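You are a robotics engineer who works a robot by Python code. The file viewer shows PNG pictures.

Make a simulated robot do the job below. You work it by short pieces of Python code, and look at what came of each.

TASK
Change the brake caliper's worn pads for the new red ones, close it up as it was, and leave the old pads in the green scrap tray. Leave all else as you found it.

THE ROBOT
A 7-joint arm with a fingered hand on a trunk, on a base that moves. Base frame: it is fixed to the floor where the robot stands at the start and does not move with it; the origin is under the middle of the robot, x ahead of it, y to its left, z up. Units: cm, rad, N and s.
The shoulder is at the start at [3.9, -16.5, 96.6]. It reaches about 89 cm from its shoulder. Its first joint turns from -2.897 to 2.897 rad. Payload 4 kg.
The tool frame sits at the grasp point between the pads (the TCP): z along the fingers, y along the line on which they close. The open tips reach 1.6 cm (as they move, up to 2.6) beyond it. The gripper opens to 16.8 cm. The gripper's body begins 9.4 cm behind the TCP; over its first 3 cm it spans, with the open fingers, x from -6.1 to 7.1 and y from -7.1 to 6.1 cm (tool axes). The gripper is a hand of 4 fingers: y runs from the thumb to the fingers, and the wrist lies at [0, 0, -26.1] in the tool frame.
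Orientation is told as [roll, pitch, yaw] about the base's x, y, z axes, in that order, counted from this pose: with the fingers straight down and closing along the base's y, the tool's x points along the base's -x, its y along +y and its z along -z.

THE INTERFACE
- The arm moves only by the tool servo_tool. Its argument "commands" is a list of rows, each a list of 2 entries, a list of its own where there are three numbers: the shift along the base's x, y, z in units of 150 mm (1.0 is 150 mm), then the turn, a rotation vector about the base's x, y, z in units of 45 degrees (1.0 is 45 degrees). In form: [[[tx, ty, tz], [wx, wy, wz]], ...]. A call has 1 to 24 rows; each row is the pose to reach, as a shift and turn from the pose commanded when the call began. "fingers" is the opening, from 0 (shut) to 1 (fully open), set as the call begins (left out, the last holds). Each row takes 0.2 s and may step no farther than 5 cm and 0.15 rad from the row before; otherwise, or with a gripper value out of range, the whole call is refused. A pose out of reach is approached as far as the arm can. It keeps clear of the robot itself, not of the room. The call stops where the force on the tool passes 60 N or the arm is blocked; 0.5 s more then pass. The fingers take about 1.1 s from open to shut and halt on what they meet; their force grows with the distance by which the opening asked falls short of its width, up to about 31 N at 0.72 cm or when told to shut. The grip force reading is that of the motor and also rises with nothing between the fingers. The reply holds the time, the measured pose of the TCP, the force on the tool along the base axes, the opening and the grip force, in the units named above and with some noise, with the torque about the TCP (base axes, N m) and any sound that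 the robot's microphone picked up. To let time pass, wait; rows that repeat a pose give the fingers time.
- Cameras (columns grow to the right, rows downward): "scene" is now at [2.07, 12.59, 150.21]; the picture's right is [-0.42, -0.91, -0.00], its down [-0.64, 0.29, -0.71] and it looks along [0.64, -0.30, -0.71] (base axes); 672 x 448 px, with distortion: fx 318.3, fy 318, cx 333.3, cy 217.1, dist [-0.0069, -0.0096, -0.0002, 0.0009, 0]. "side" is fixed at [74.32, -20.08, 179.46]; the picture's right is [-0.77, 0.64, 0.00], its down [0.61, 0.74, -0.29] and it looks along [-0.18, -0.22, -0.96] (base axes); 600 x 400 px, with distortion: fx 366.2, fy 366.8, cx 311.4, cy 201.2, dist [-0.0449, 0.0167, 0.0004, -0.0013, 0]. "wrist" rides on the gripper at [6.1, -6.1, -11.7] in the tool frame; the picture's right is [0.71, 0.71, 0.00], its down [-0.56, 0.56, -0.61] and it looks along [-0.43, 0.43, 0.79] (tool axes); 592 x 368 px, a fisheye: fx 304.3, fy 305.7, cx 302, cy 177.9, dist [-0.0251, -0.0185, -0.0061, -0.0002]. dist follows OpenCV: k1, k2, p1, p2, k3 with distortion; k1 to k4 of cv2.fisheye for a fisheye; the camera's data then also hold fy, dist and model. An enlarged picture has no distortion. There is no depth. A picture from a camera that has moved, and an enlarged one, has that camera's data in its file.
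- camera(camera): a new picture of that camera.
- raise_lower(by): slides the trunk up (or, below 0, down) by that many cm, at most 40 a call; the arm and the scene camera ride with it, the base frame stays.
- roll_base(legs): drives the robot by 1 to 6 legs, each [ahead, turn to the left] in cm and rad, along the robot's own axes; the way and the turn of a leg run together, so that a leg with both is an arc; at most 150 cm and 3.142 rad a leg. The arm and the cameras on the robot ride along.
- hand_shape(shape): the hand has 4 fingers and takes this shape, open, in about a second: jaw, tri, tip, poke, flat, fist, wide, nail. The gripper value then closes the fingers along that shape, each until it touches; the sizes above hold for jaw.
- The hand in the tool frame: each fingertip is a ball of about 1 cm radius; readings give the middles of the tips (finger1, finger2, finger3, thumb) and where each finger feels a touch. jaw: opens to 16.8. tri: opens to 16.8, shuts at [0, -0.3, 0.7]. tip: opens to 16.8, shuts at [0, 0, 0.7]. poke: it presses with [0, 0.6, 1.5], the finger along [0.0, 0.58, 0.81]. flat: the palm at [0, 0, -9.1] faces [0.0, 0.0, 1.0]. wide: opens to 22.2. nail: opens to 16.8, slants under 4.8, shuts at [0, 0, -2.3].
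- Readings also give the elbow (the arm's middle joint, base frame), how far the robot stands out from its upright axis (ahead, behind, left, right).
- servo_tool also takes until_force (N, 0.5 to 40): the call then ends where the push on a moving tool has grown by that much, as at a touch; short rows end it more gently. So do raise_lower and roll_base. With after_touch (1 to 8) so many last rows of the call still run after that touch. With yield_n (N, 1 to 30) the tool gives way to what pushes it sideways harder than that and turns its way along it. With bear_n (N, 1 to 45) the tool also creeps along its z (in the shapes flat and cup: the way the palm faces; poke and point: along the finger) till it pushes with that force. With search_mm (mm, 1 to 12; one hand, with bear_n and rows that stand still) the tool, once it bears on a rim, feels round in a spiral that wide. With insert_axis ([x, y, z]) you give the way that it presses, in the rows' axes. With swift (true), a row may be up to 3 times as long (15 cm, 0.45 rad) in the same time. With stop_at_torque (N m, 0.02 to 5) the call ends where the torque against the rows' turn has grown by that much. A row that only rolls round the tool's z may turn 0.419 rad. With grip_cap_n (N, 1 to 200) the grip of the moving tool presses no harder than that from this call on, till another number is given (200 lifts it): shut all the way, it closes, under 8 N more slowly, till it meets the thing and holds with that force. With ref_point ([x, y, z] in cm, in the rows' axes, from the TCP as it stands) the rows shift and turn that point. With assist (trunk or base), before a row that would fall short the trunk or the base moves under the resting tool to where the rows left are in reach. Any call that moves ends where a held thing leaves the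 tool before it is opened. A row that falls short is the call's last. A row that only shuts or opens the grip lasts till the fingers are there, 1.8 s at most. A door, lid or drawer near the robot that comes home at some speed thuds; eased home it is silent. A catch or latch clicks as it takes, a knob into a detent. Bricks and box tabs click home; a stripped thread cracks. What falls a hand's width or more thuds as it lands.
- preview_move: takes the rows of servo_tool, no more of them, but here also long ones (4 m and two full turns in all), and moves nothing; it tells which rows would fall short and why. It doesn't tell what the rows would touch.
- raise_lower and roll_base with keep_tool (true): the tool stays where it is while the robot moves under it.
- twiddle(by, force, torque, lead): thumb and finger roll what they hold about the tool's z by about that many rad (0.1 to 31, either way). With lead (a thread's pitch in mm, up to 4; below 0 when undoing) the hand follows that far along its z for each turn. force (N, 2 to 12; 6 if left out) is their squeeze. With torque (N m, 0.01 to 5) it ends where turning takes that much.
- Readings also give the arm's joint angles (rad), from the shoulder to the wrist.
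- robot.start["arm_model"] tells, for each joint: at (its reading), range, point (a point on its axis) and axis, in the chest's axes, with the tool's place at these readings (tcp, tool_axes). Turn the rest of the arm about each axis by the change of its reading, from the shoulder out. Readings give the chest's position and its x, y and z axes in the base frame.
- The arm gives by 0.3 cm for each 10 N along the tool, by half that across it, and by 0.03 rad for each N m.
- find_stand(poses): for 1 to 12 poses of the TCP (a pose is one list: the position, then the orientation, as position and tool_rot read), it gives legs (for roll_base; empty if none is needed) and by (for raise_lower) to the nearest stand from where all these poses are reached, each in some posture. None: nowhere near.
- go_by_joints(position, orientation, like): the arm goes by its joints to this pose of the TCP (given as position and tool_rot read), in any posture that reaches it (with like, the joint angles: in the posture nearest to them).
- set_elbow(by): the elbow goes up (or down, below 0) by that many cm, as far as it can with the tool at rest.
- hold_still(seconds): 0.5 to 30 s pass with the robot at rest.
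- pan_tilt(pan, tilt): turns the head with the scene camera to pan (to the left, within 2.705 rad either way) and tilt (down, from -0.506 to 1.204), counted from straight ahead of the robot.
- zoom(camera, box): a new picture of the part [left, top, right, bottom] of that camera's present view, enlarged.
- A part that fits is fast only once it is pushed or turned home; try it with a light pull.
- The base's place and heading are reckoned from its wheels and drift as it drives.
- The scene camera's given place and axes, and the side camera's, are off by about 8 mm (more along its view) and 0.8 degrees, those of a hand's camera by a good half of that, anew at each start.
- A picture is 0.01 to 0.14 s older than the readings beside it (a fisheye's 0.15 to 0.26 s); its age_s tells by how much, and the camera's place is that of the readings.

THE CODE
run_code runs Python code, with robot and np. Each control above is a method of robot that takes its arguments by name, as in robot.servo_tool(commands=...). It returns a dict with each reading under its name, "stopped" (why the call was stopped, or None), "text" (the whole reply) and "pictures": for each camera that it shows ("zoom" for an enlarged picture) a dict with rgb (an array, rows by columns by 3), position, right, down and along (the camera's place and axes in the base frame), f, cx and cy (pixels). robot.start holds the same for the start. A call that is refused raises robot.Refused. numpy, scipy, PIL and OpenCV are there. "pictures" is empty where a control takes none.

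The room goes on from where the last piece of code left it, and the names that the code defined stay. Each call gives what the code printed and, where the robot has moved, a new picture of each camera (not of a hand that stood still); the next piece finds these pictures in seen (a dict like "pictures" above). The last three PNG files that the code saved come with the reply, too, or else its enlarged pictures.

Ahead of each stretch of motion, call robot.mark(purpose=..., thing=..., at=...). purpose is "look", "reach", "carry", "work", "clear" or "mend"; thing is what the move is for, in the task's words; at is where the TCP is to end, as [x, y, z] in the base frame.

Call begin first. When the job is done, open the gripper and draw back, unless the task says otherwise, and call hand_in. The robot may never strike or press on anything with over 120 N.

Request:
begin()

```text
The code runs in /workdir/runs/start0.
clock: 0.0
position: [20.76, -42.25, 110.68]
tool_rot: [0.0, -0.001, 0.001]
contact_force: [-0.6, -0.3, 0.0]
wrist_torque: [0.04, 0.0, -0.02]
grip_width: 16.83
grasp_force: 0.1
shape: jaw
fingertips: [[9.24, -0.02, 0.68], [-0.01, 9.29, 0.69], [-9.33, 0.02, 0.74], [0.01, -9.28, 0.66]]
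joint angles: [1.698, -0.709, -0.037, 1.524, 0.0, 1.655, -2.559]
elbow: [5.67, -18.9, 130.95]
trunk travel left (down, up): [-53.0, 6.0]
robot x, y, heading: [0.06, 0.07, -0.0]
stands out: [31.4, 25.5, 26.7, 52.8]
chest position: [0.05, -0.04, 104.47]
chest axes: [[1.0, 0.0, 0.0], [0.0, 1.0, 0.0001], [0.0, -0.0001, 1.0]]
head pan, tilt: [-0.431, 0.784]
at 0 s; pictures: scene, wrist, side
```

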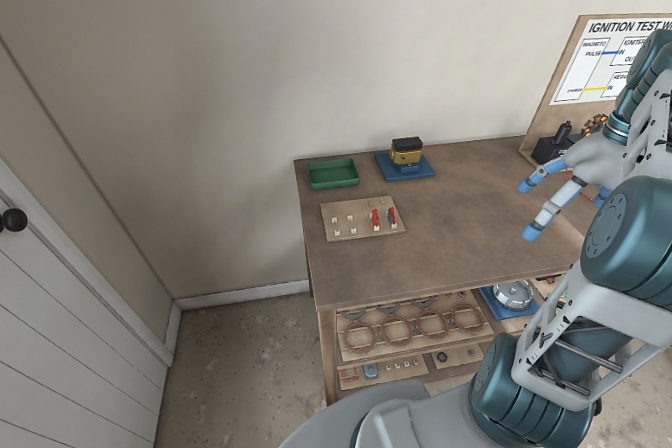

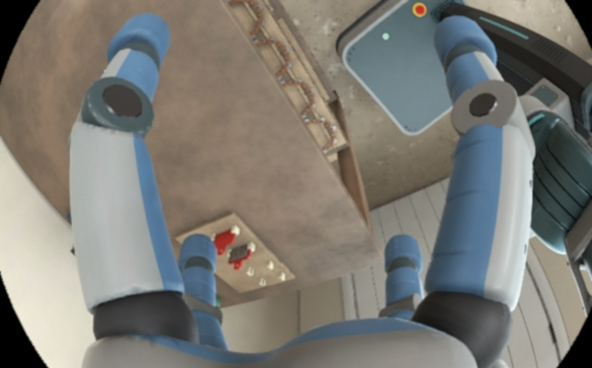

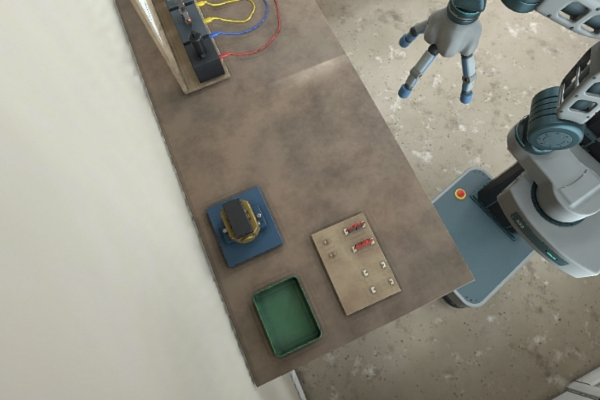

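```python
import numpy as np, cv2
from PIL import Image
print(robot.start.keys())
print(robot.start['arm_model'])
def sv(p,name):
    Image.fromarray(p['rgb']).save(name)
z1=robot.zoom(camera='scene',box=[370,125,445,190])['pictures']['zoom']
z2=robot.zoom(camera='side',box=[200,180,290,270])['pictures']['zoom']
z3=robot.zoom(camera='scene',box=[315,185,415,250])['pictures']['zoom']
print({k:v for k,v in z1.items() if k!='rgb'}, z1['rgb'].shape)
print({k:v for k,v in robot.start['pictures']['scene'].items() if k!='rgb'})
```

```text
dict_keys(['stopped', 'text', 'clock', 'position', 'tool_rot', 'contact_force', 'wrist_torque', 'grip_width', 'grasp_force', 'shape', 'fingertips', 'joint angles', 'elbow', 'trunk travel left (down, up)', 'robot x, y, heading', 'stands out', 'chest position', 'chest axes', 'head pan, tilt', 'pictures', 'arm_model'])
{'at': [1.69786, -0.70843, -0.03578, 1.52332, -0.00087, 1.65405, -2.55953], 'range': [[-2.86234, 2.86234], [-2.35619, 2.35619], [-1.46608, 2.05949], [0.03491, 2.56563], [-1.46608, 1.46608], [-2.00713, 2.00713], [-3.00197, 3.00197]], 'point': [[6.0, 0.01, -15.97], [3.9, -16.46, -7.97], [3.9, -16.46, 0.01], [5.36, -18.67, 26.35], [16.77, -36.04, 31.69], [20.87, -42.27, 32.31], [20.87, -42.27, 25.31]], 'axis': [[0.0, -0.0001, -1.0], [0.0, -0.0001, -1.0], [0.8357, 0.5492, -0.0001], [0.8357, 0.5492, -0.0001], [0.0457, -0.0696, -0.9965], [0.8352, 0.5499, -0.0001], [-0.0001, -0.0001, -1.0]], 'slides': [False, False, False, False, False, False, False], 'tcp': [20.87, -42.27, 6.24], 'tool_axes': [[-1.0, -0.0001, 0.0001], [-0.0001, 1.0, -0.0001], [-0.0001, -0.0001, -1.0]]}
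{'position': array([  2.07,  12.59, 150.21]), 'right': array([-4.174e-01, -9.087e-01, -1.000e-04]), 'down': array([-0.6411,  0.2945, -0.7087]), 'along': array([ 0.6441, -0.2958, -0.7055]), 'f': 2188.6, 'cx': -174.4, 'cy': 634.6, 'age_s': 0.039} (448, 672, 3)
{'position': array([  2.07,  12.59, 150.21]), 'right': array([-4.174e-01, -9.087e-01, -1.000e-04]), 'down': array([-0.6411,  0.2945, -0.7087]), 'along': array([ 0.6441, -0.2958, -0.7055]), 'f': 318.3, 'cx': 333.3, 'cy': 217.1, 'fy': 318.0, 'dist': array([-0.0069, -0.0096, -0.0002,  0.0009,  0.    ]), 'model': 'radial', 'age_s': 0.039}
at 0 s; pictures: 002_zoom.png, 003_zoom.png, 004_zoom.png
```

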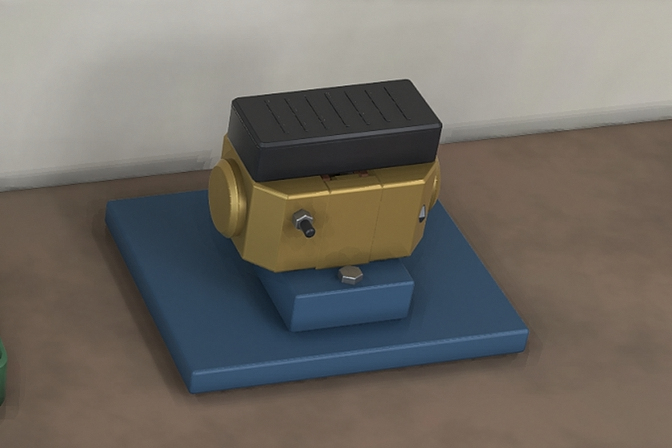

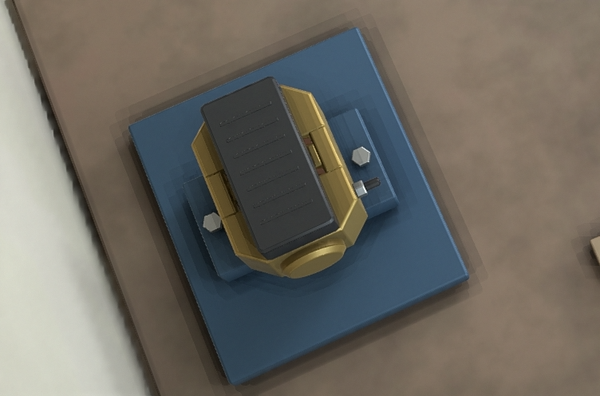

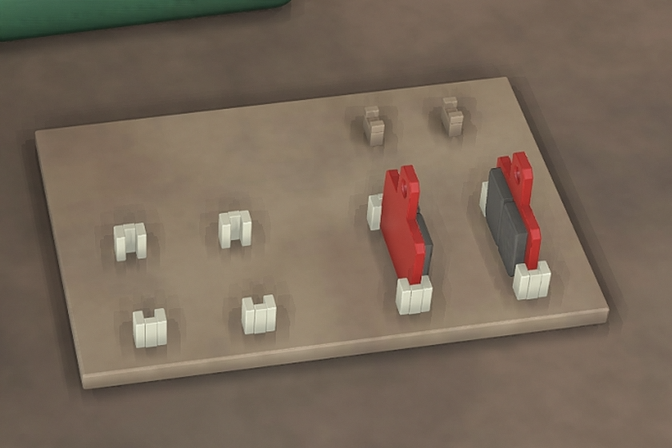

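```python
z4=robot.zoom(camera='scene',box=[385,133,430,173])['pictures']['zoom']
z5=robot.zoom(camera='side',box=[212,195,272,250])['pictures']['zoom']
z6=robot.zoom(camera='side',box=[305,205,410,320])['pictures']['zoom']
```

```text
at 0 s; pictures: 005_zoom.png, 006_zoom.png, 007_zoom.png
```

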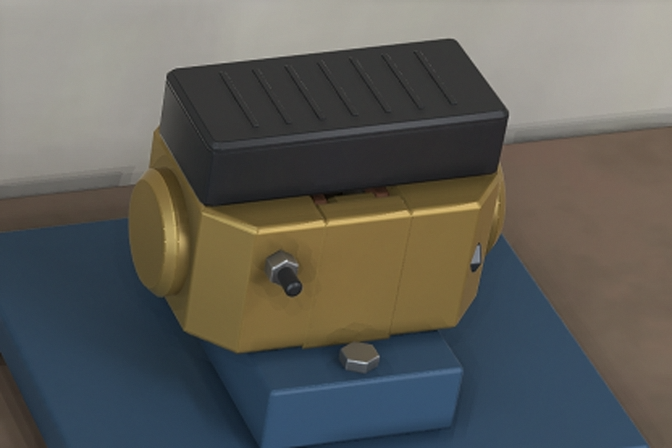

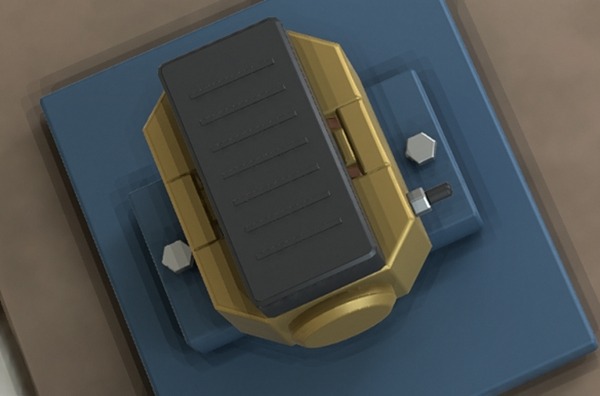

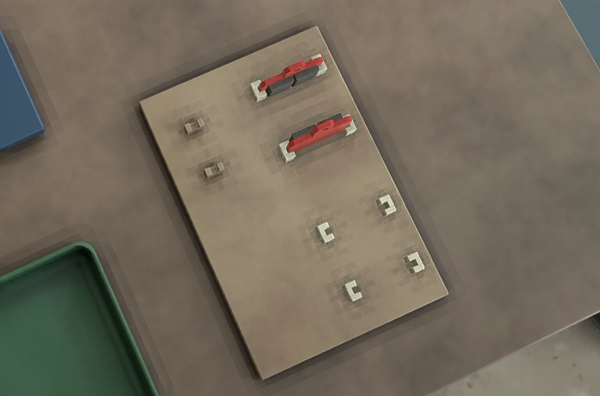

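```python
def ray(p,u,v):
    if 'dist' in p and p.get('dist') is not None:
        K=np.array([[p['f'],0,p['cx']],[0,p.get('fy',p['f']),p['cy']],[0,0,1]])
        pts=np.array([[[u,v]]],float)
        if p.get('model')=='fisheye':
            x,y=cv2.fisheye.undistortPoints(pts,K,np.array(p['dist'],float)[:4])[0,0]
        else:
            x,y=cv2.undistortPoints(pts,K,np.array(p['dist'],float))[0,0]
    else:
        x=(u-p['cx'])/p['f']; y=(v-p['cy'])/p['f']
    d=np.array(p['along'])+x*np.array(p['right'])+y*np.array(p['down'])
    return np.array(p['position'],float), d/np.linalg.norm(d)
def tri(*obs):
    A=np.zeros((3,3));b=np.zeros(3);rs=[]
    for p,u,v in obs:
        o,d=ray(p,u,v);M=np.eye(3)-np.outer(d,d);A+=M;b+=M@o;rs.append((o,M))
    X=np.linalg.solve(A,b)
    return X.round(2),[round(float(np.linalg.norm(M@(X-o))),2) for o,M in rs]
def onz(p,u,v,z):
    o,d=ray(p,u,v);return (o+d*(z-o[2])/d[2]).round(2)
def proj(p,X):
    X=np.atleast_2d(np.array(X,float))-p['position']
    c=np.stack([X@p['right'],X@p['down'],X@p['along']],1)
    if 'dist' in p and p.get('dist') is not None:
        K=np.array([[p['f'],0,p['cx']],[0,p.get('fy',p['f']),p['cy']],[0,0,1]])
        if p.get('model')=='fisheye':
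            return cv2.fisheye.projectPoints(c[None],np.zeros(3),np.zeros(3),K,np.array(p['dist'],float)[:4])[0][0]
        return cv2.projectPoints(c,np.zeros(3),np.zeros(3),K,np.array(p['dist'],float))[0][:,0]
    return np.stack([p['cx']+p['f']*c[:,0]/c[:,2],p['cy']+p['f']*c[:,1]/c[:,2]],1)
print(robot.start['pictures']['wrist'].get('model'))
print('cover top corners')
print(tri((z4,168,70),(z5,257,305)))
print(tri((z4,456,39),(z5,160,62)))
print(tri((z4,508,113),(z5,277,17)))
print(tri((z4,212,147),(z5,381,257)))
print('bolt',tri((z4,359,354),(z5,421,147)))
print('nipple',tri((z4,294,288),(z5,451,189)))
print('blue base',tri((z1,192,373),(z2,468,277)),tri((z1,528,329),(z2,358,28)),tri((z1,106,202),(z2,232,383)))
print('board',tri((z3,36,131),(z6,262,378)),tri((z3,506,77),(z6,140,102)),tri((z3,608,309),(z6,318,27)),tri((z3,83,375),(z6,447,293)))
print('pad ears',tri((z3,408,168),(z6,324,125)),tri((z3,521,155),(z6,294,67)))
print('cradle',tri((z3,374,113),(z6,214,169)),tri((z3,452,104),(z6,194,125)))
```

```text
fisheye
cover top corners
(array([ 77.69, -43.82,  94.59]), [0.24, 0.24])
(array([ 75.37, -52.44,  94.77]), [0.33, 0.33])
(array([ 71.37, -51.31,  94.78]), [0.24, 0.24])
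(array([ 73.56, -42.59,  94.65]), [0.16, 0.16])
bolt (array([ 70.03, -46.45,  88.64]), [0.2, 0.2])
nipple (array([ 70.26, -43.77,  91.57]), [0.18, 0.18])
blue base (array([ 69.42, -37.49,  85.95]), [0.07, 0.07]) (array([ 65.17, -53.73,  86.36]), [0.13, 0.13]) (array([ 83.81, -41.23,  85.75]), [0.18, 0.18])
board (array([ 68.36, -13.58,  85.1 ]), [0.03, 0.03]) (array([ 62.4 , -34.64,  85.39]), [0.09, 0.09]) (array([ 48.01, -30.46,  85.67]), [0.02, 0.02]) (array([54.02, -9.51, 85.32]), [0.0, 0.0])
pad ears (array([ 54.05, -24.08,  90.98]), [0.15, 0.15]) (array([ 52.88, -28.65,  90.91]), [0.13, 0.13])
cradle (array([ 61.53, -27.06,  86.71]), [0.08, 0.08]) (array([ 60.57, -30.5 ,  86.75]), [0.1, 0.1])
at 0 s; pictures: none, as the robot has not moved
```

```python
S0=robot.start['pictures']
print('table corner',tri((S0['scene'],316,307),(S0['side'],474,279)),tri((S0['scene'],294,160),(S0['side'],257,386)))
print(onz(S0['side'],345,53,84.5),onz(S0['scene'],560,272,84.5))
z7=robot.zoom(camera='scene',box=[295,145,375,200])['pictures']['zoom']
z8=robot.zoom(camera='side',box=[235,265,345,365])['pictures']['zoom']
z9=robot.zoom(camera='scene',box=[362,198,410,236])['pictures']['zoom']
yaw=-0.267
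for y0 in [yaw, yaw+np.pi/2, yaw-np.pi/2]:
    poses=[[74.5,-47.5,93,0,0,y0],[74.5,-47.5,104,0,0,y0],[53.5,-26,90,0,0,y0],[77,-20,90,0,0,y0],[61,-29,87,0,0,y0],[72,-57,93,0,0,y0]]
    r=robot.find_stand(poses=poses); print(r['text'] if isinstance(r,dict) else r)
```

```text
table corner (array([37.26,  0.75, 84.51]), [0.03, 0.03]) (array([ 95.54, -14.73,  83.53]), [0.07, 0.07])
[ 17.79 -72.35  84.5 ] [ 20.63 -58.37  84.5 ]
legs: None
by: None
legs: None
by: None
legs: None
by: None
at 0 s; pictures: scene, wrist, side, 008_zoom.png, 009_zoom.png, 010_zoom.png
```

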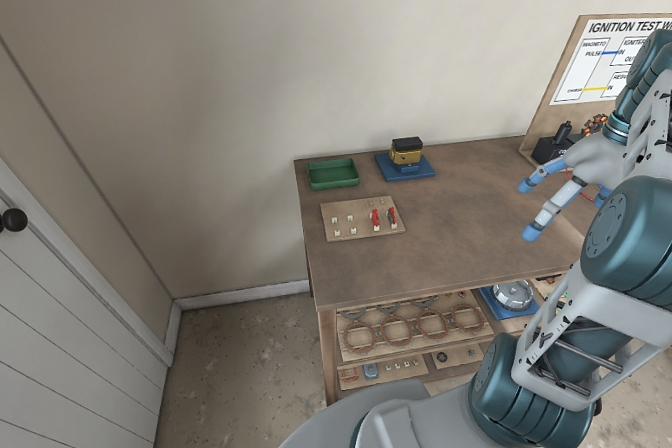

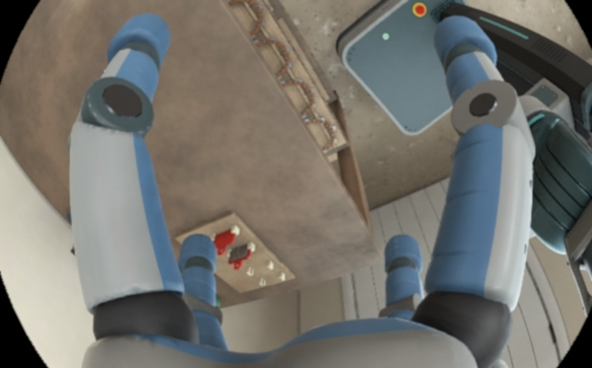

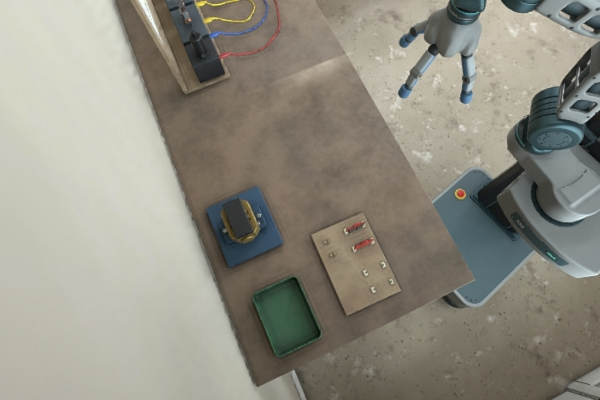

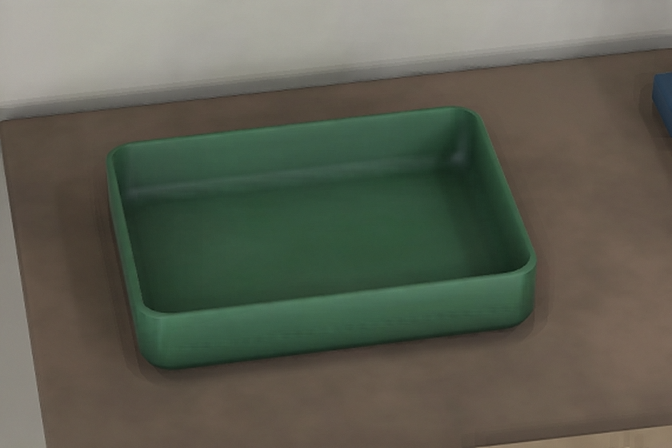

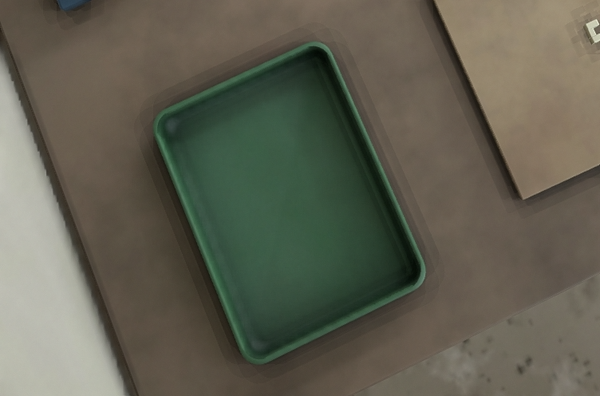

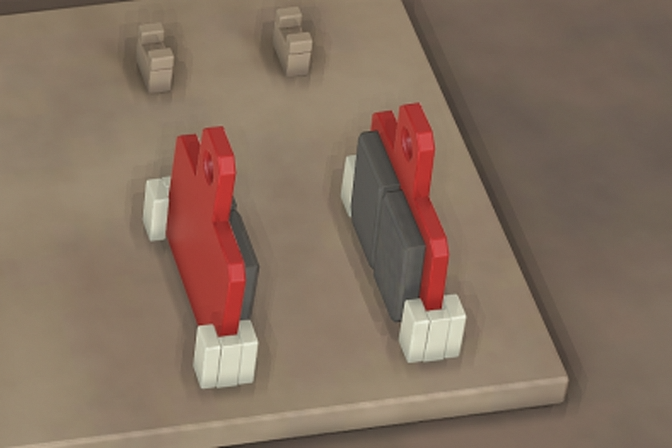

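```python
for P in [[74.5,-47.5,93],[74.5,-47.5,104],[53.5,-26,90],[80,-20,90],[61,-29,87],[72,-57,93]]:
    for y0 in [yaw, yaw+np.pi/2]:
        r=robot.find_stand(poses=[P+[0,0,y0]]); print(P,round(y0,2),r['text'].replace('\n',' '))
print('tray',tri((z7,110,148),(z8,250,363)),tri((z7,472,108),(z8,155,120)),tri((z7,534,268),(z8,322,43)),tri((z7,146,315),(z8,426,280)))
```

```text
[74.5, -47.5, 93] -0.27 legs: [[0.0, 0.321], [71.15, 0.0], [0.0, -0.583]] by: 0.0
[74.5, -47.5, 93] 1.3 legs: [[0.0, 0.321], [71.15, 0.0], [0.0, -0.583]] by: 0.0
[74.5, -47.5, 104] -0.27 legs: None by: None
[74.5, -47.5, 104] 1.3 legs: None by: None
[53.5, -26, 90] -0.27 legs: [[0.0, 0.262]] by: 0.0
[53.5, -26, 90] 1.3 legs: [[0.0, 0.262]] by: 0.0
[80, -20, 90] -0.27 legs: [[0.0, 0.588], [54.08, 0.0], [0.0, -0.588]] by: 0.0
[80, -20, 90] 1.3 legs: [[0.0, 0.588], [54.08, 0.0], [0.0, -0.588]] by: 0.0
[61, -29, 87] -0.27 legs: [[0.0, 0.785], [21.21, 0.0], [0.0, -0.262]] by: 0.0
[61, -29, 87] 1.3 legs: [[0.0, 0.785], [21.21, 0.0], [0.0, -0.262]] by: 0.0
[72, -57, 93] -0.27 legs: None by: None
[72, -57, 93] 1.3 legs: None by: None
tray (array([ 87.31, -16.88,  86.78]), [0.09, 0.09]) (array([ 83.21, -31.77,  87.08]), [0.08, 0.08]) (array([ 72.18, -28.84,  87.28]), [0.06, 0.06]) (array([ 76.11, -13.89,  87.07]), [0.03, 0.03])
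at 0 s; pictures: scene, wrist, side
```

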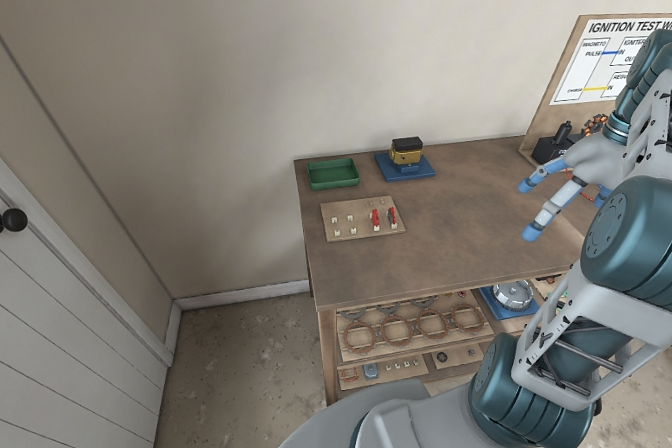

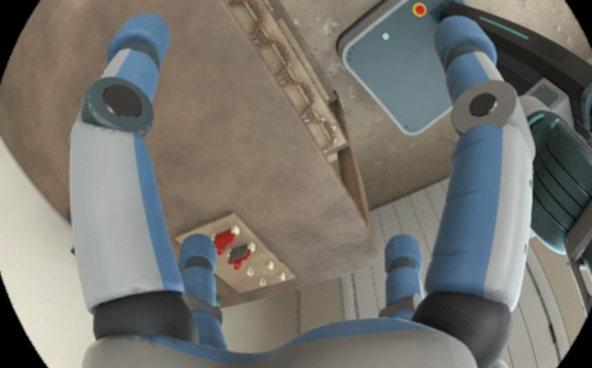

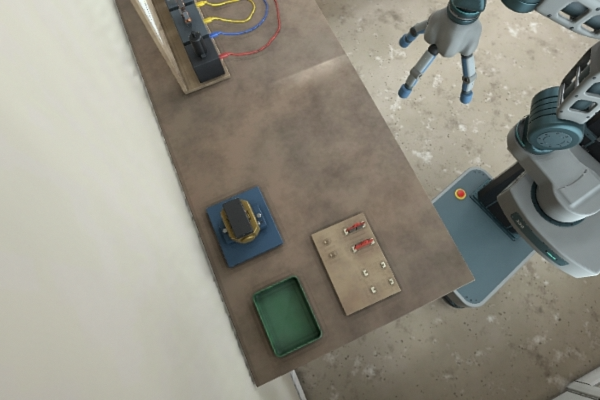

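```python
th=-0.267
ex=np.array([np.cos(th),np.sin(th),0]); ey=np.array([-np.sin(th),np.cos(th),0]); ez=np.array([0,0,1.])
def T(X): X=np.array(X,float); return np.array([X@ex,X@ey,X[2]]).round(2)
def W(a,b,c): return a*ex+b*ey+c*ez
for nm,uv in dict(corner=(180,311),skirt_r=(308,292),door1=(168,372),door2=(152,447),doorframe=(175,350)).items():
    X=onz(S0['scene'],*uv,0);print(nm,X,T(X))
a=robot.zoom(camera='side',box=[400,130,600,330])['pictures']['zoom']
b=robot.zoom(camera='wrist',box=[280,0,520,200])['pictures']['zoom']
c=robot.zoom(camera='scene',box=[270,270,570,448])['pictures']['zoom']
```

```text
corner [109.68  50.54   0.  ] [92.46 77.69  0.  ]
skirt_r [ 92.66 -13.93   0.  ] [93.05 11.01  0.  ]
door1 [80.23 58.87  0.  ] [61.85 77.95  0.  ]
door2 [52.96 67.3   0.  ] [33.33 78.89  0.  ]
doorframe [89.42 54.94  0.  ] [71.76 76.59  0.  ]
at 0 s; pictures: 028_zoom.png, 029_zoom.png, 030_zoom.png
```

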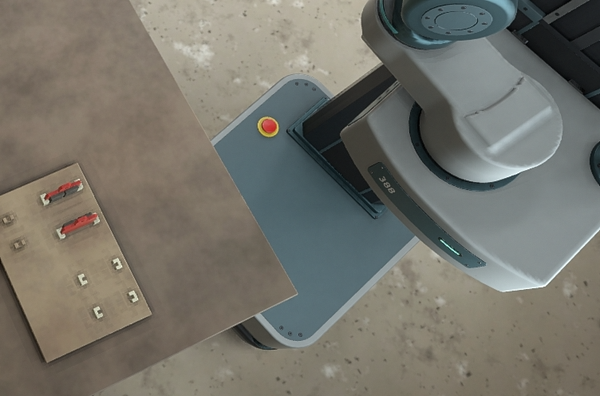

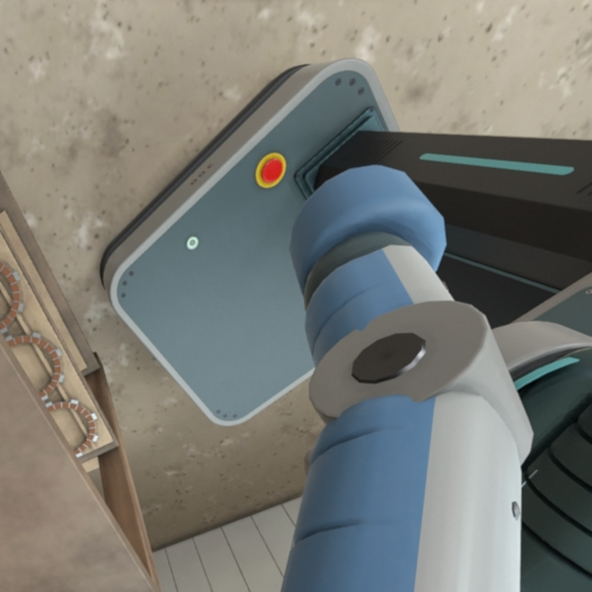

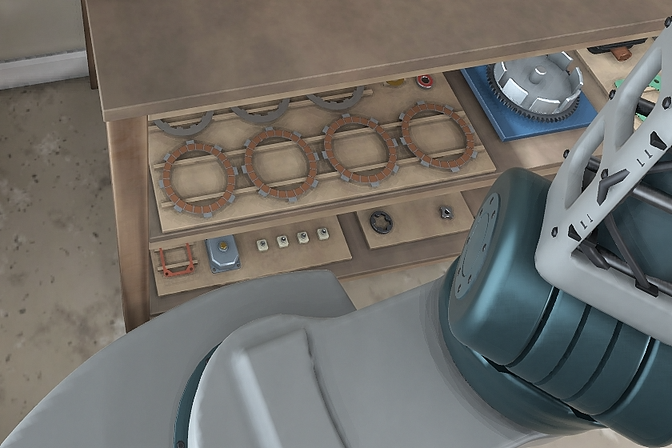

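```python
print('estop',tri((a,267,126),(b,271,170)))
print('FL',tri((a,296,347),(b,226,426)),'RR',tri((a,296,73),(b,362,62)))
for uv in [(110,292),(226,426),(362,62),(170,360),(140,325),(200,186),(103,265),(290,68)]:
    print(uv,onz(b,*uv,22), onz(b,*uv,17))
print('leg', tri((c,135,120),(b,100,370)))
from scipy.spatial.transform import Rotation as Rot
from scipy.optimize import least_squares
AM=robot.start['arm_model']
def fk(q):
    R=np.eye(3);t=np.zeros(3);pts=[]
    for i in range(7):
        ax=np.array(AM['axis'][i]);p=np.array(AM['point'][i])
        pts.append(R@p+t)
        Ri=Rot.from_rotvec(ax/np.linalg.norm(ax)*(q[i]-AM['at'][i])).as_matrix()
        t=R@(p-Ri@p)+t;R=R@Ri
    return R@np.array(AM['tcp'])+t, R@np.array(AM['tool_axes']).T, pts
print(fk(AM['at'])[0]); 
p,R_,pts=fk([0,0,0,0,0,0,0]); print(p,R_.round(2),np.round(pts,1))
```

```text
estop (array([ -7.34, -16.47,  26.66]), [0.21, 0.21])
FL (array([23.32, 20.58, 26.36]), [0.82, 0.82]) RR (array([-21.53, -20.56,  29.  ]), [0.93, 0.93])
(110, 292) [ 24.11 -19.25  22.  ] [ 24.58 -17.8   17.  ]
(226, 426) [24.24 22.9  22.  ] [24.72 26.44 17.  ]
(362, 62) [-25.13 -17.81  22.  ] [-27.11 -16.3   17.  ]
(170, 360) [24.    0.47 22.  ] [24.46  2.89 17.  ]
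(140, 325) [23.93 -9.97 22.  ] [24.39 -8.06 17.  ]
(200, 186) [  1.67 -21.72  22.  ] [  1.02 -20.4   17.  ]
(103, 265) [ 21.89 -23.95  22.  ] [ 22.25 -22.74  17.  ]
(290, 68) [-16.94 -25.    22.  ] [-18.52 -23.85  17.  ]
leg (array([ 40.75, -13.23,  49.58]), [11.44, 11.44])
[ 20.87 -42.27   6.24]
[2.26075599e+01 2.19904570e-02 8.09449585e+01] [[-0. -1.  0.]
 [ 1. -0.  0.]
 [-0.  0.  1.]] [[  6.    0.  -16. ]
 [ 22.6   0.   -8. ]
 [ 22.6   0.    0. ]
 [ 26.2   0.   26.2]
 [ 22.6   0.   47.4]
 [ 22.6   0.   54.9]
 [ 22.6   0.   61.9]]
at 0 s; pictures: none, as the robot has not moved
```

```python
def onx(p,u,v,xp):
    o,d=ray(p,u,v);return T(o+d*(xp-o@ex)/(d@ex))
def ony(p,u,v,yp):
    o,d=ray(p,u,v);return T(o+d*(yp-o@ey)/(d@ey))
for uv in [(103,111),(105,121),(150,238),(150,248),(152,298),(152,312),(495,174),(128,330)]:
    print(uv,[onx(c,*uv,xp) for xp in (35.8,38,40)])
print('wrist view of shelves')
for uv in [(98,356),(103,367),(118,445),(150,545),(160,592),(0,175),(0,212),(0,345)]:
    print(uv,[onx(b,*uv,xp) for xp in (35.8,38,40)])
print('chest')
for uv in [(420,381),(380,388),(330,405),(283,445)]:
    print(onz(S0['scene'],*uv,86),onz(S0['scene'],*uv,90))
for uv in [(342,133),(390,210),(440,262),(500,290),(545,288)]:
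    print(onz(a,*uv,78),onz(a,*uv,86))
```

```text
(103, 111) [array([35.8 , 10.54, 84.41]), array([38.  , 10.42, 80.51]), array([40.  , 10.3 , 76.97])]
(105, 121) [array([35.8 , 10.41, 82.3 ]), array([38.  , 10.28, 78.27]), array([40.  , 10.15, 74.61])]
(150, 238) [array([35.8 ,  5.26, 47.61]), array([38.  ,  4.82, 41.53]), array([40.  ,  4.42, 36.01])]
(150, 248) [array([35.8 ,  5.23, 43.79]), array([38.  ,  4.79, 37.48]), array([40.  ,  4.38, 31.75])]
(152, 298) [array([35.8 ,  4.68, 20.87]), array([38.  ,  4.2 , 13.21]), array([40.  ,  3.77,  6.24])]
(152, 312) [array([35.8 ,  4.59, 13.14]), array([38.  ,  4.11,  5.02]), array([40.  ,  3.67, -2.37])]
(495, 174) [array([ 35.8 , -46.52,  49.56]), array([ 38.  , -50.03,  43.6 ]), array([ 40.  , -53.22,  38.17])]
(128, 330) [array([35.8 ,  8.97,  4.95]), array([38.  ,  8.75, -3.65]), array([ 40.  ,   8.55, -11.48])]
wrist view of shelves
(98, 356) [array([35.8 , -2.5 , 24.13]), array([38.  ,  7.43, -0.21]), array([ 40.  ,  16.46, -22.34])]
(103, 367) [array([35.8 , -0.39, 25.47]), array([38.  , 10.06,  1.45]), array([ 40.  ,  19.57, -20.38])]
(118, 445) [array([35.8 , -3.71, 60.76]), array([38.  ,  5.93, 45.48]), array([40.  , 14.68, 31.58])]
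(150, 545) [array([35.8 ,  0.56, 78.2 ]), array([38.  , 11.25, 67.23]), array([40.  , 20.97, 57.25])]
(160, 592) [array([35.8 , -0.55, 86.66]), array([38.  ,  9.87, 77.77]), array([40.  , 19.34, 69.7 ])]
(0, 175) [array([ 35.8 , -39.42,  31.27]), array([ 38.  , -38.62,   8.69]), array([ 40.  , -37.88, -11.83])]
(0, 212) [array([ 35.8 , -36.93,  52.61]), array([ 38.  , -35.5 ,  35.31]), array([ 40.  , -34.21,  19.58])]
(0, 345) [array([ 35.8 , -32.79,  87.98]), array([ 38.  , -30.35,  79.42]), array([ 40.  , -28.13,  71.65])]
chest
[ 13.97 -10.86  86.  ] [13.23 -9.4  90.  ]
[16.07 -3.38 86.  ] [15.2  -2.39 90.  ]
[17.37  6.24 86.  ] [16.41  6.64 90.  ]
[15.15 15.86 86.  ] [14.33 15.65 90.  ]
[12.08 -9.66 78.  ] [ 16.99 -10.48  86.  ]
[15.47  2.75 78.  ] [20.11  0.95 86.  ]
[15.71 12.28 78.  ] [20.33  9.73 86.  ]
[12.23 20.21 78.  ] [17.13 17.04 86.  ]
[ 7.11 24.07 78.  ] [12.41 20.59 86.  ]
at 0 s; pictures: none, as the robot has not moved
```

```python
p0=np.array(robot.start['position'])
def prev(P,rv=(0,0,0)):
    r=robot.preview_move(commands=[[list((np.array(P)-p0)/15),list(np.array(rv)/(np.pi/4))]])
    return r['text']
for ang in [0,-20,-45,-75]:
    for d in [55,62,68]:
        P=[6+d*np.cos(np.radians(ang)),d*np.sin(np.radians(ang)),93]
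        print(ang,d,prev(P).replace('\n',' | '))
```

```text
0 55 every row is in reach | fingertips at the last pose, as now bent (base frame): [[51.8, 0.0, 92.4], [61.1, 9.3, 92.4], [70.4, 0.0, 92.4], [61.1, -9.3, 92.4]]
0 62 every row is in reach | fingertips at the last pose, as now bent (base frame): [[58.8, 0.0, 92.4], [68.1, 9.3, 92.4], [77.4, 0.0, 92.4], [68.1, -9.3, 92.4]]
0 68 every row is in reach | fingertips at the last pose, as now bent (base frame): [[64.8, 0.0, 92.4], [74.1, 9.3, 92.4], [83.4, 0.0, 92.4], [74.1, -9.3, 92.4]]
-20 55 every row is in reach | fingertips at the last pose, as now bent (base frame): [[48.5, -18.8, 92.4], [57.8, -9.5, 92.4], [67.1, -18.8, 92.4], [57.8, -28.1, 92.4]]
-20 62 every row is in reach | fingertips at the last pose, as now bent (base frame): [[55.1, -21.2, 92.4], [64.4, -11.9, 92.4], [73.7, -21.2, 92.4], [64.4, -30.5, 92.4]]
-20 68 every row is in reach | fingertips at the last pose, as now bent (base frame): [[60.7, -23.3, 92.4], [70.0, -14.0, 92.4], [79.3, -23.3, 92.4], [70.0, -32.6, 92.4]]
-45 55 every row is in reach | fingertips at the last pose, as now bent (base frame): [[35.7, -38.9, 92.4], [45.0, -29.6, 92.4], [54.3, -38.9, 92.4], [45.0, -48.2, 92.4]]
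-45 62 every row is in reach | fingertips at the last pose, as now bent (base frame): [[40.6, -43.9, 92.4], [49.9, -34.6, 92.4], [59.2, -43.9, 92.4], [49.9, -53.2, 92.4]]
-45 68 every row is in reach | fingertips at the last pose, as now bent (base frame): [[44.9, -48.1, 92.4], [54.2, -38.8, 92.4], [63.5, -48.1, 92.4], [54.2, -57.4, 92.4]]
-75 55 every row is in reach | fingertips at the last pose, as now bent (base frame): [[11.0, -53.2, 92.4], [20.3, -43.9, 92.4], [29.6, -53.2, 92.4], [20.3, -62.5, 92.4]]
-75 62 every row is in reach | fingertips at the last pose, as now bent (base frame): [[12.9, -59.9, 92.4], [22.2, -50.6, 92.4], [31.5, -59.9, 92.4], [22.2, -69.2, 92.4]]
-75 68 every row is in reach | fingertips at the last pose, as now bent (base frame): [[14.4, -65.7, 92.4], [23.7, -56.4, 92.4], [33.0, -65.7, 92.4], [23.7, -75.0, 92.4]]
at 0 s; pictures: scene, wrist, side
```

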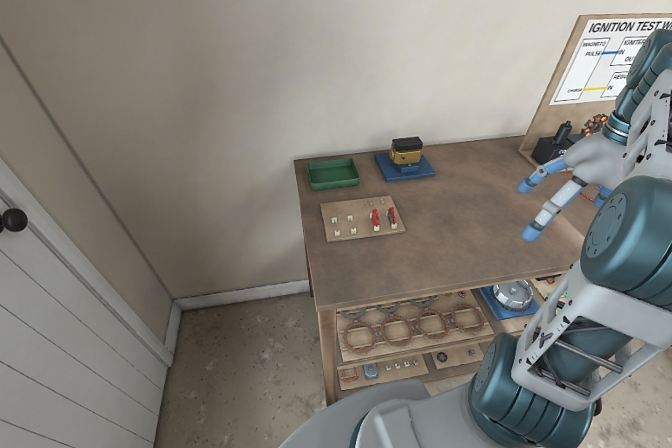

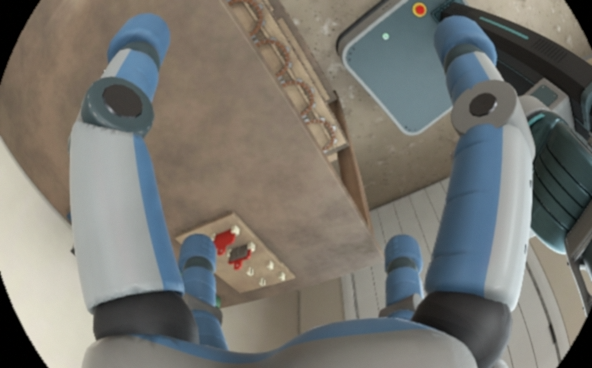

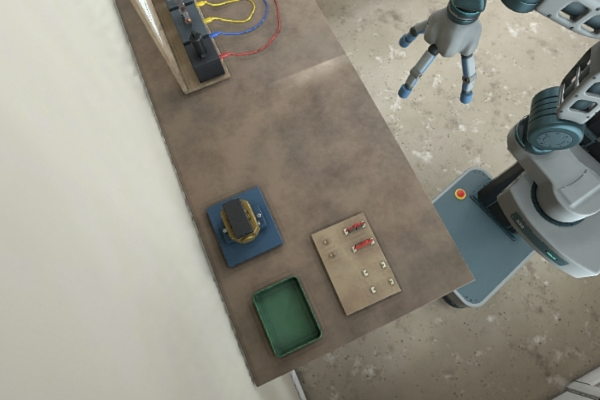

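```python
for z in [87,94,98]:
    for d in [68,69,70,71,72]:
        ang=-5
        P=[6+d*np.cos(np.radians(ang)),d*np.sin(np.radians(ang)),z]
        print(z,d,prev(P).replace('\n',' | ').split('| fingertips')[0])
```

```text
87 68 every row is in reach 
87 69 every row is in reach 
87 70 every row is in reach 
87 71 every row is in reach 
87 72 would fall short: row 1 (row 1: the arm can't take that pose from this posture; short by 1.0 cm and 0.0 rad; no clear posture reaches the last pose from here; it does with the base 10.0 cm ahead and 0.0 to the left; it does with the tool turned by [0.192, -0.192, 0.0] rad about the base axes; with assist the robot looks for a place from which the rows are in reach) 
94 68 every row is in reach 
94 69 every row is in reach 
94 70 would fall short: row 1 (row 1: the arm can't take that pose from this posture; short by 0.5 cm and 0.0 rad; the last pose is in reach with the trunk moved by 5.0 cm; with assist the robot looks for a place from which the rows are in reach) 
94 71 would fall short: row 1 (row 1: the arm can't take that pose from this posture; short by 2.0 cm and 0.0 rad; the last pose is in reach with the trunk moved by 5.0 cm; with assist the robot looks for a place from which the rows are in reach) 
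94 72 would fall short: row 1 (row 1: the arm can't take that pose from this posture; short by 3.5 cm and 0.0 rad; no clear posture reaches the last pose from here; it does with the base 10.0 cm ahead and 0.0 to the left; it does with the tool turned by [0.0, -0.262, 0.0] rad about the base axes; with assist the robot looks for a place from which the rows are in reach) 
98 68 every row is in reach 
98 69 would fall short: row 1 (row 1: the arm can't take that pose from this posture; short by 1.1 cm and 0.0 rad; the last pose is in reach with the trunk moved by 5.0 cm; with assist the robot looks for a place from which the rows are in reach) 
98 70 would fall short: row 1 (row 1: the arm can't take that pose from this posture; short by 2.5 cm and 0.0 rad; the last pose is in reach with the trunk moved by 5.0 cm; with assist the robot looks for a place from which the rows are in reach) 
98 71 would fall short: row 1 (row 1: the arm can't take that pose from this posture; short by 4.0 cm and 0.0 rad; no clear posture reaches the last pose from here; it does with the base 10.0 cm ahead and 0.0 to the left; it does with the tool turned by [0.0, -0.262, 0.0] rad about the base axes; with assist the robot looks for a place from which the rows are in reach) 
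98 72 would fall short: row 1 (row 1: the arm can't take that pose from this posture; short by 5.4 cm and 0.0 rad; no clear posture reaches the last pose from here; it does with the base 10.0 cm ahead and 0.0 to the left; it does with the tool turned by [0.0, -0.262, 0.0] rad about the base axes; with assist the robot looks for a place from which the rows are in reach)
at 0 s; pictures: scene, wrist, side
```

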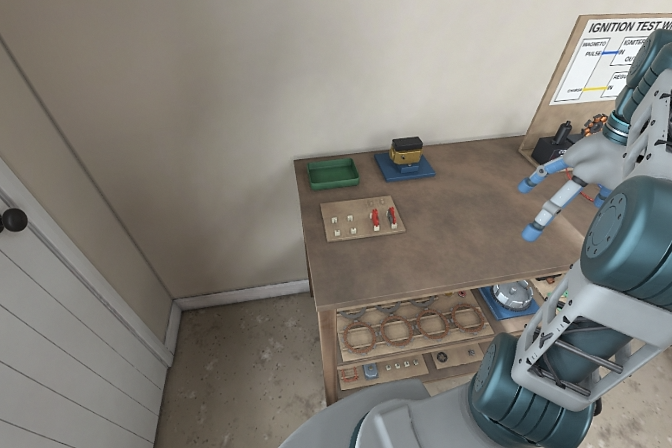

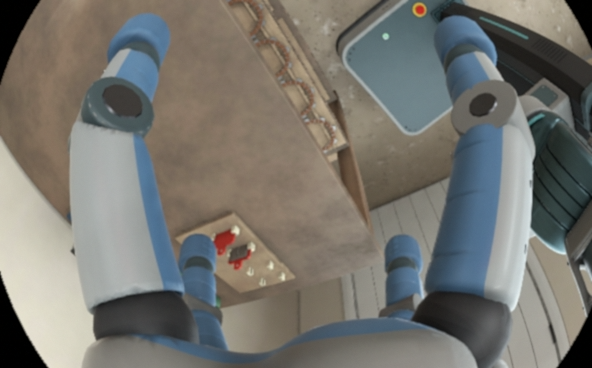

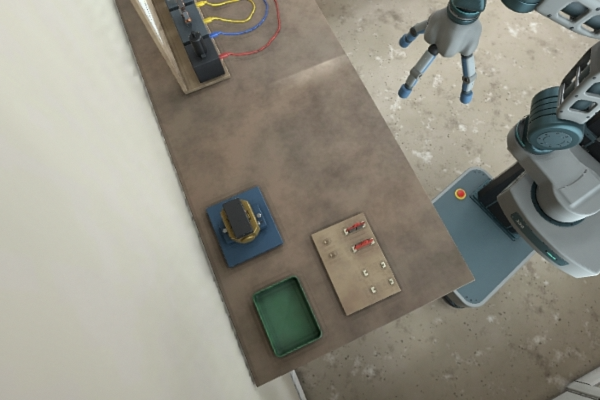

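```python
def draw(p,pts,col=(255,0,0),img=None,r=2):
    img=p['rgb'].copy() if img is None else img
    for u,v in proj(p,pts):
        if abs(u)<1e4 and abs(v)<1e4: cv2.circle(img,(int(round(u)),int(round(v))),r,col,-1)
    return img
circ=[W(2+34*np.cos(t),-21+34*np.sin(t),0) for t in np.linspace(0,6.28,40)]
im=draw(S0['side'],circ); Image.fromarray(cv2.resize(im,None,fx=1.6,fy=1.6)).save('a.png')
im=draw(S0['wrist'],circ); Image.fromarray(cv2.resize(im,None,fx=1.6,fy=1.6)).save('b.png')
print('ignition board', T(onz(S0['side'],186,94,85.5)),T(onz(S0['side'],229,77,85.5)),T(onz(S0['side'],279,25,85)))
for uv in [(599,0),(599,399),(450,0)]: print(T(onz(S0['side'],*uv,0)))
```

```text
ignition board [ 85.84 -70.67  85.5 ] [ 72.18 -70.89  85.5 ] [ 50.95 -82.96  85.  ]
[-166.2   -95.33    0.  ]
[-25.67  89.59   0.  ]
[ -77.76 -132.78    0.  ]
at 0 s; pictures: a.png, b.png
```

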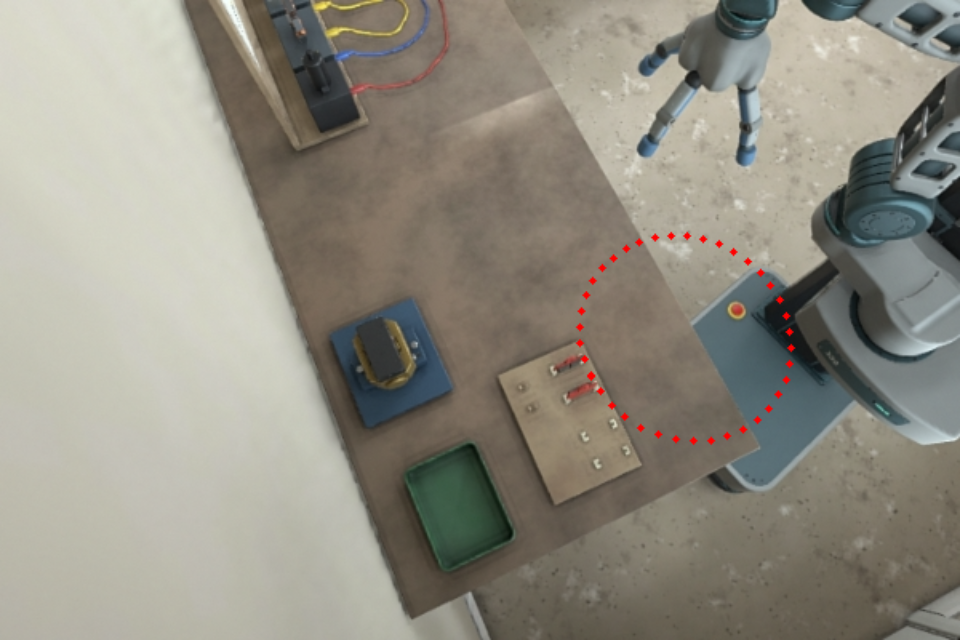

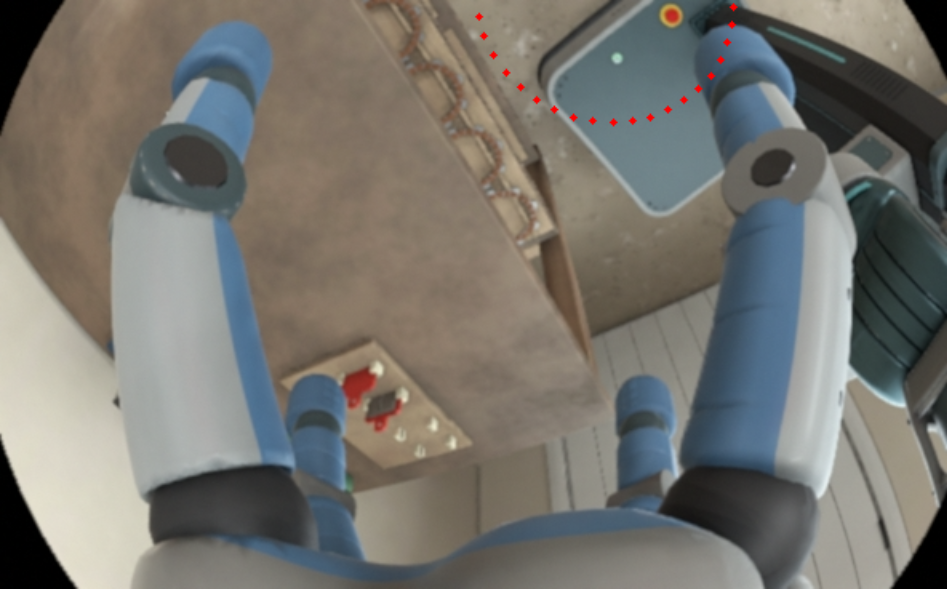

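```python
def show(r,keys=('stopped','position','tool_rot','contact_force','wrist_torque','grip_width','grasp_force')):
    print({k:r.get(k) for k in keys})
robot.mark(purpose='reach',thing='brake caliper (stand in front of it)',at=list(W(14,-65,110.7).round(1)))
r=robot.roll_base(legs=[[0,0.95],[-24.5,0],[0,-1.217]])
print(r['text'])
```

```text
clock: 7.3
position: [-5.63, -65.85, 110.72]
tool_rot: [0.001, -0.001, -0.267]
contact_force: [-0.9, -0.2, 0.5]
wrist_torque: [0.0, -0.01, -0.01]
grip_width: 16.83
grasp_force: 0.0
shape: jaw
fingertips: [[9.24, -0.02, 0.68], [-0.01, 9.29, 0.69], [-9.33, 0.02, 0.74], [0.01, -9.28, 0.66]]
joint angles: [1.696, -0.707, -0.037, 1.524, 0.0, 1.655, -2.56]
elbow: [-14.27, -38.94, 130.95]
trunk travel left (down, up): [-53.0, 6.0]
robot x, y, heading: [-14.63, -19.82, -0.275]
stands out: [31.4, 26.4, 26.7, 52.8]
chest position: [-14.61, -19.63, 104.5]
chest axes: [[0.9641, -0.2654, -0.0001], [0.2654, 0.9641, 0.0001], [0.0, -0.0001, 1.0]]
head pan, tilt: [-0.431, 0.784]
at 7 s; pictures: scene, wrist, side
```

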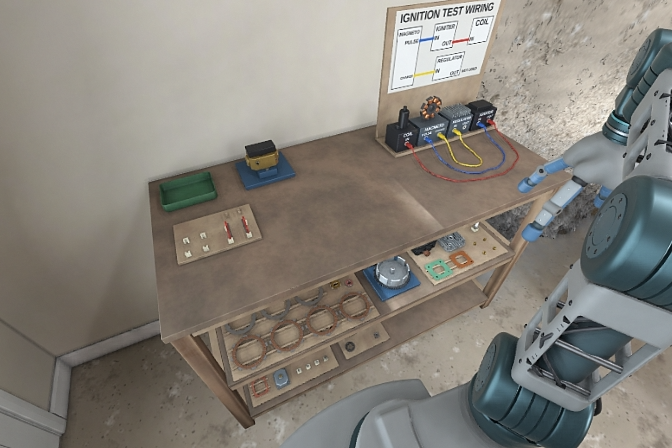

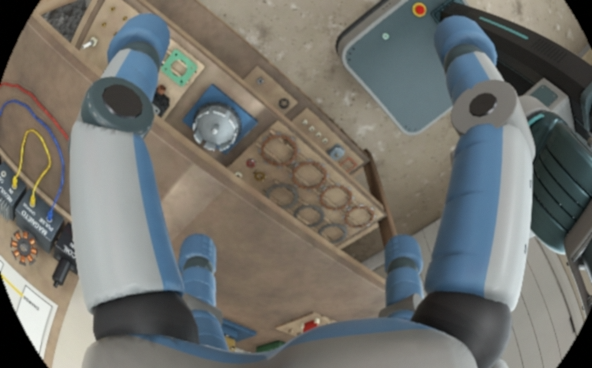

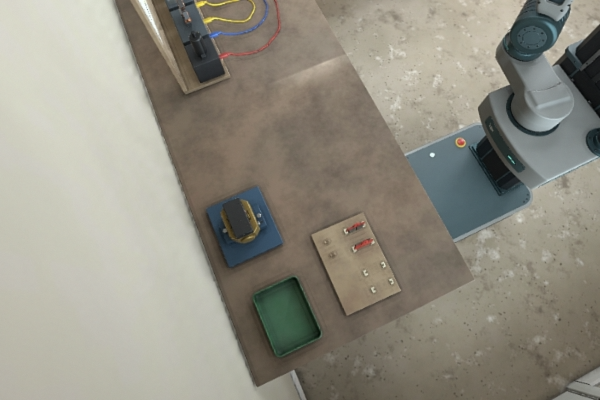

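```python
S1=seen
b=robot.zoom(camera='wrist',box=[230,20,450,240])['pictures']['zoom']
c=robot.zoom(camera='scene',box=[150,250,450,448])['pictures']['zoom']
d=robot.zoom(camera='scene',box=[230,130,305,195])['pictures']['zoom']
print(T([-14.63,-19.82,0]))
```

```text
[ -8.88 -22.98   0.  ]
at 7 s; pictures: 062_zoom.png, 063_zoom.png, 064_zoom.png
```

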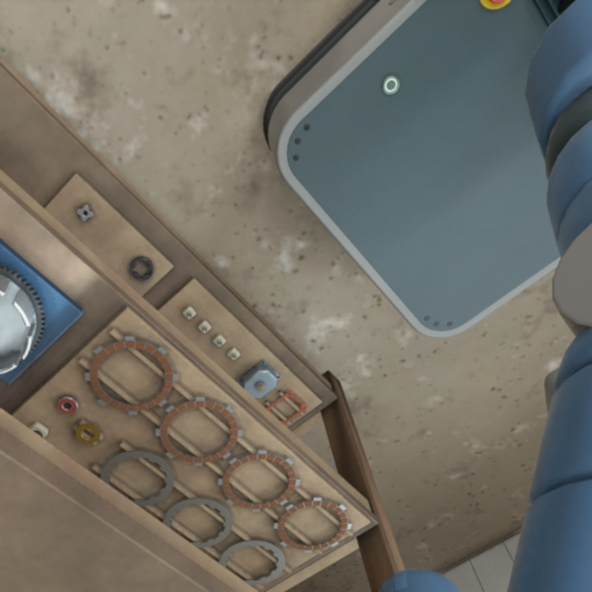

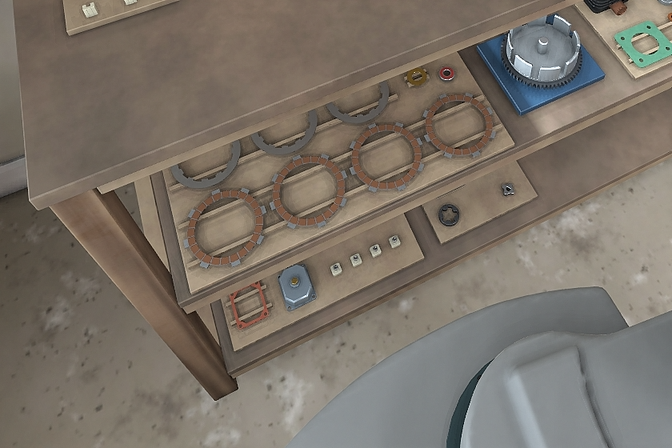

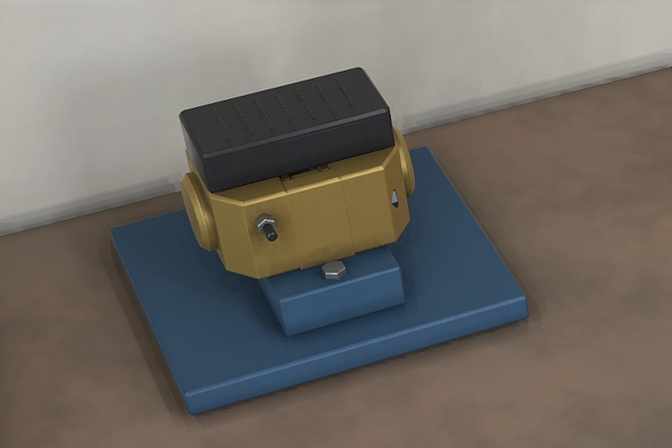

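```python
for nm,u1,u2 in [('low shelf corner',(338,398),(229,374)),('mid shelf corner',(378,523),(178,307)),('leg foot',(327,373),(238,390)),('board corner low',(77,174),(537,196))]:
    X,e=tri((b,*u1),(c,*u2));print(nm,T(X),e)
print('shelf edge',T(onz(b,0,57,15)),T(onz(b,338,398,15)),T(onz(c,672,155,15)),T(onz(c,229,374,15)))
print('leg foot floor',T(onz(b,330,372,0)),T(onz(c,238,390,0)),T(onz(c,216,401,0)))
for uv in [(285,180),(350,255),(415,325),(265,140),(263,120)]: print('base',T(onz(b,*uv,26.5)),T(onz(b,*uv,15)),T(onz(b,*uv,8)))
print('table corner',T(onz(c,29,199,84.5)))
print('cover',[T(tri((d,*u),(z5,*v))[0]) for u,v in [((180,112),(257,305)),((361,67),(160,62)),((391,110),(277,17)),((203,158),(381,257))]])
```

```text
low shelf corner [36.6   5.17 10.55] [1.48, 1.48]
mid shelf corner [36.99  5.74 44.93] [1.34, 1.34]
leg foot [3.699e+01 5.480e+00 1.000e-02] [1.88, 1.88]
board corner low [ 40.37 -59.58  11.03] [0.78, 0.78]
shelf edge [ 35.21 -77.78  15.  ] [36.86  2.44 15.  ] [ 34.   -87.94  15.  ] [33.72  4.61 15.  ]
leg foot floor [38.32  6.08  0.  ] [35.04  5.41  0.  ] [35.04  9.45  0.  ]
base [ 16.48 -40.23  26.5 ] [ 17.77 -36.53  15.  ] [ 18.55 -34.27   8.  ]
base [ 16.63 -24.98  26.5 ] [ 17.93 -19.44  15.  ] [ 18.72 -16.07   8.  ]
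base [16.31 -8.15 26.5 ] [17.57 -0.6  15.  ] [18.34  4.    8.  ]
base [ 15.01 -46.17  26.5 ] [ 16.13 -43.19  15.  ] [ 16.8  -41.36   8.  ]
base [ 13.57 -48.26  26.5 ] [ 14.51 -45.51  15.  ] [ 15.08 -43.84   8.  ]
table corner [35.11 10.69 84.5 ]
cover [array([ 86.52, -21.9 ,  93.72]), array([ 86.53, -30.87,  93.94]), array([ 82.37, -30.93,  93.82]), array([ 82.2 , -21.83,  93.72])]
at 7 s; pictures: none, as the robot has not moved
```

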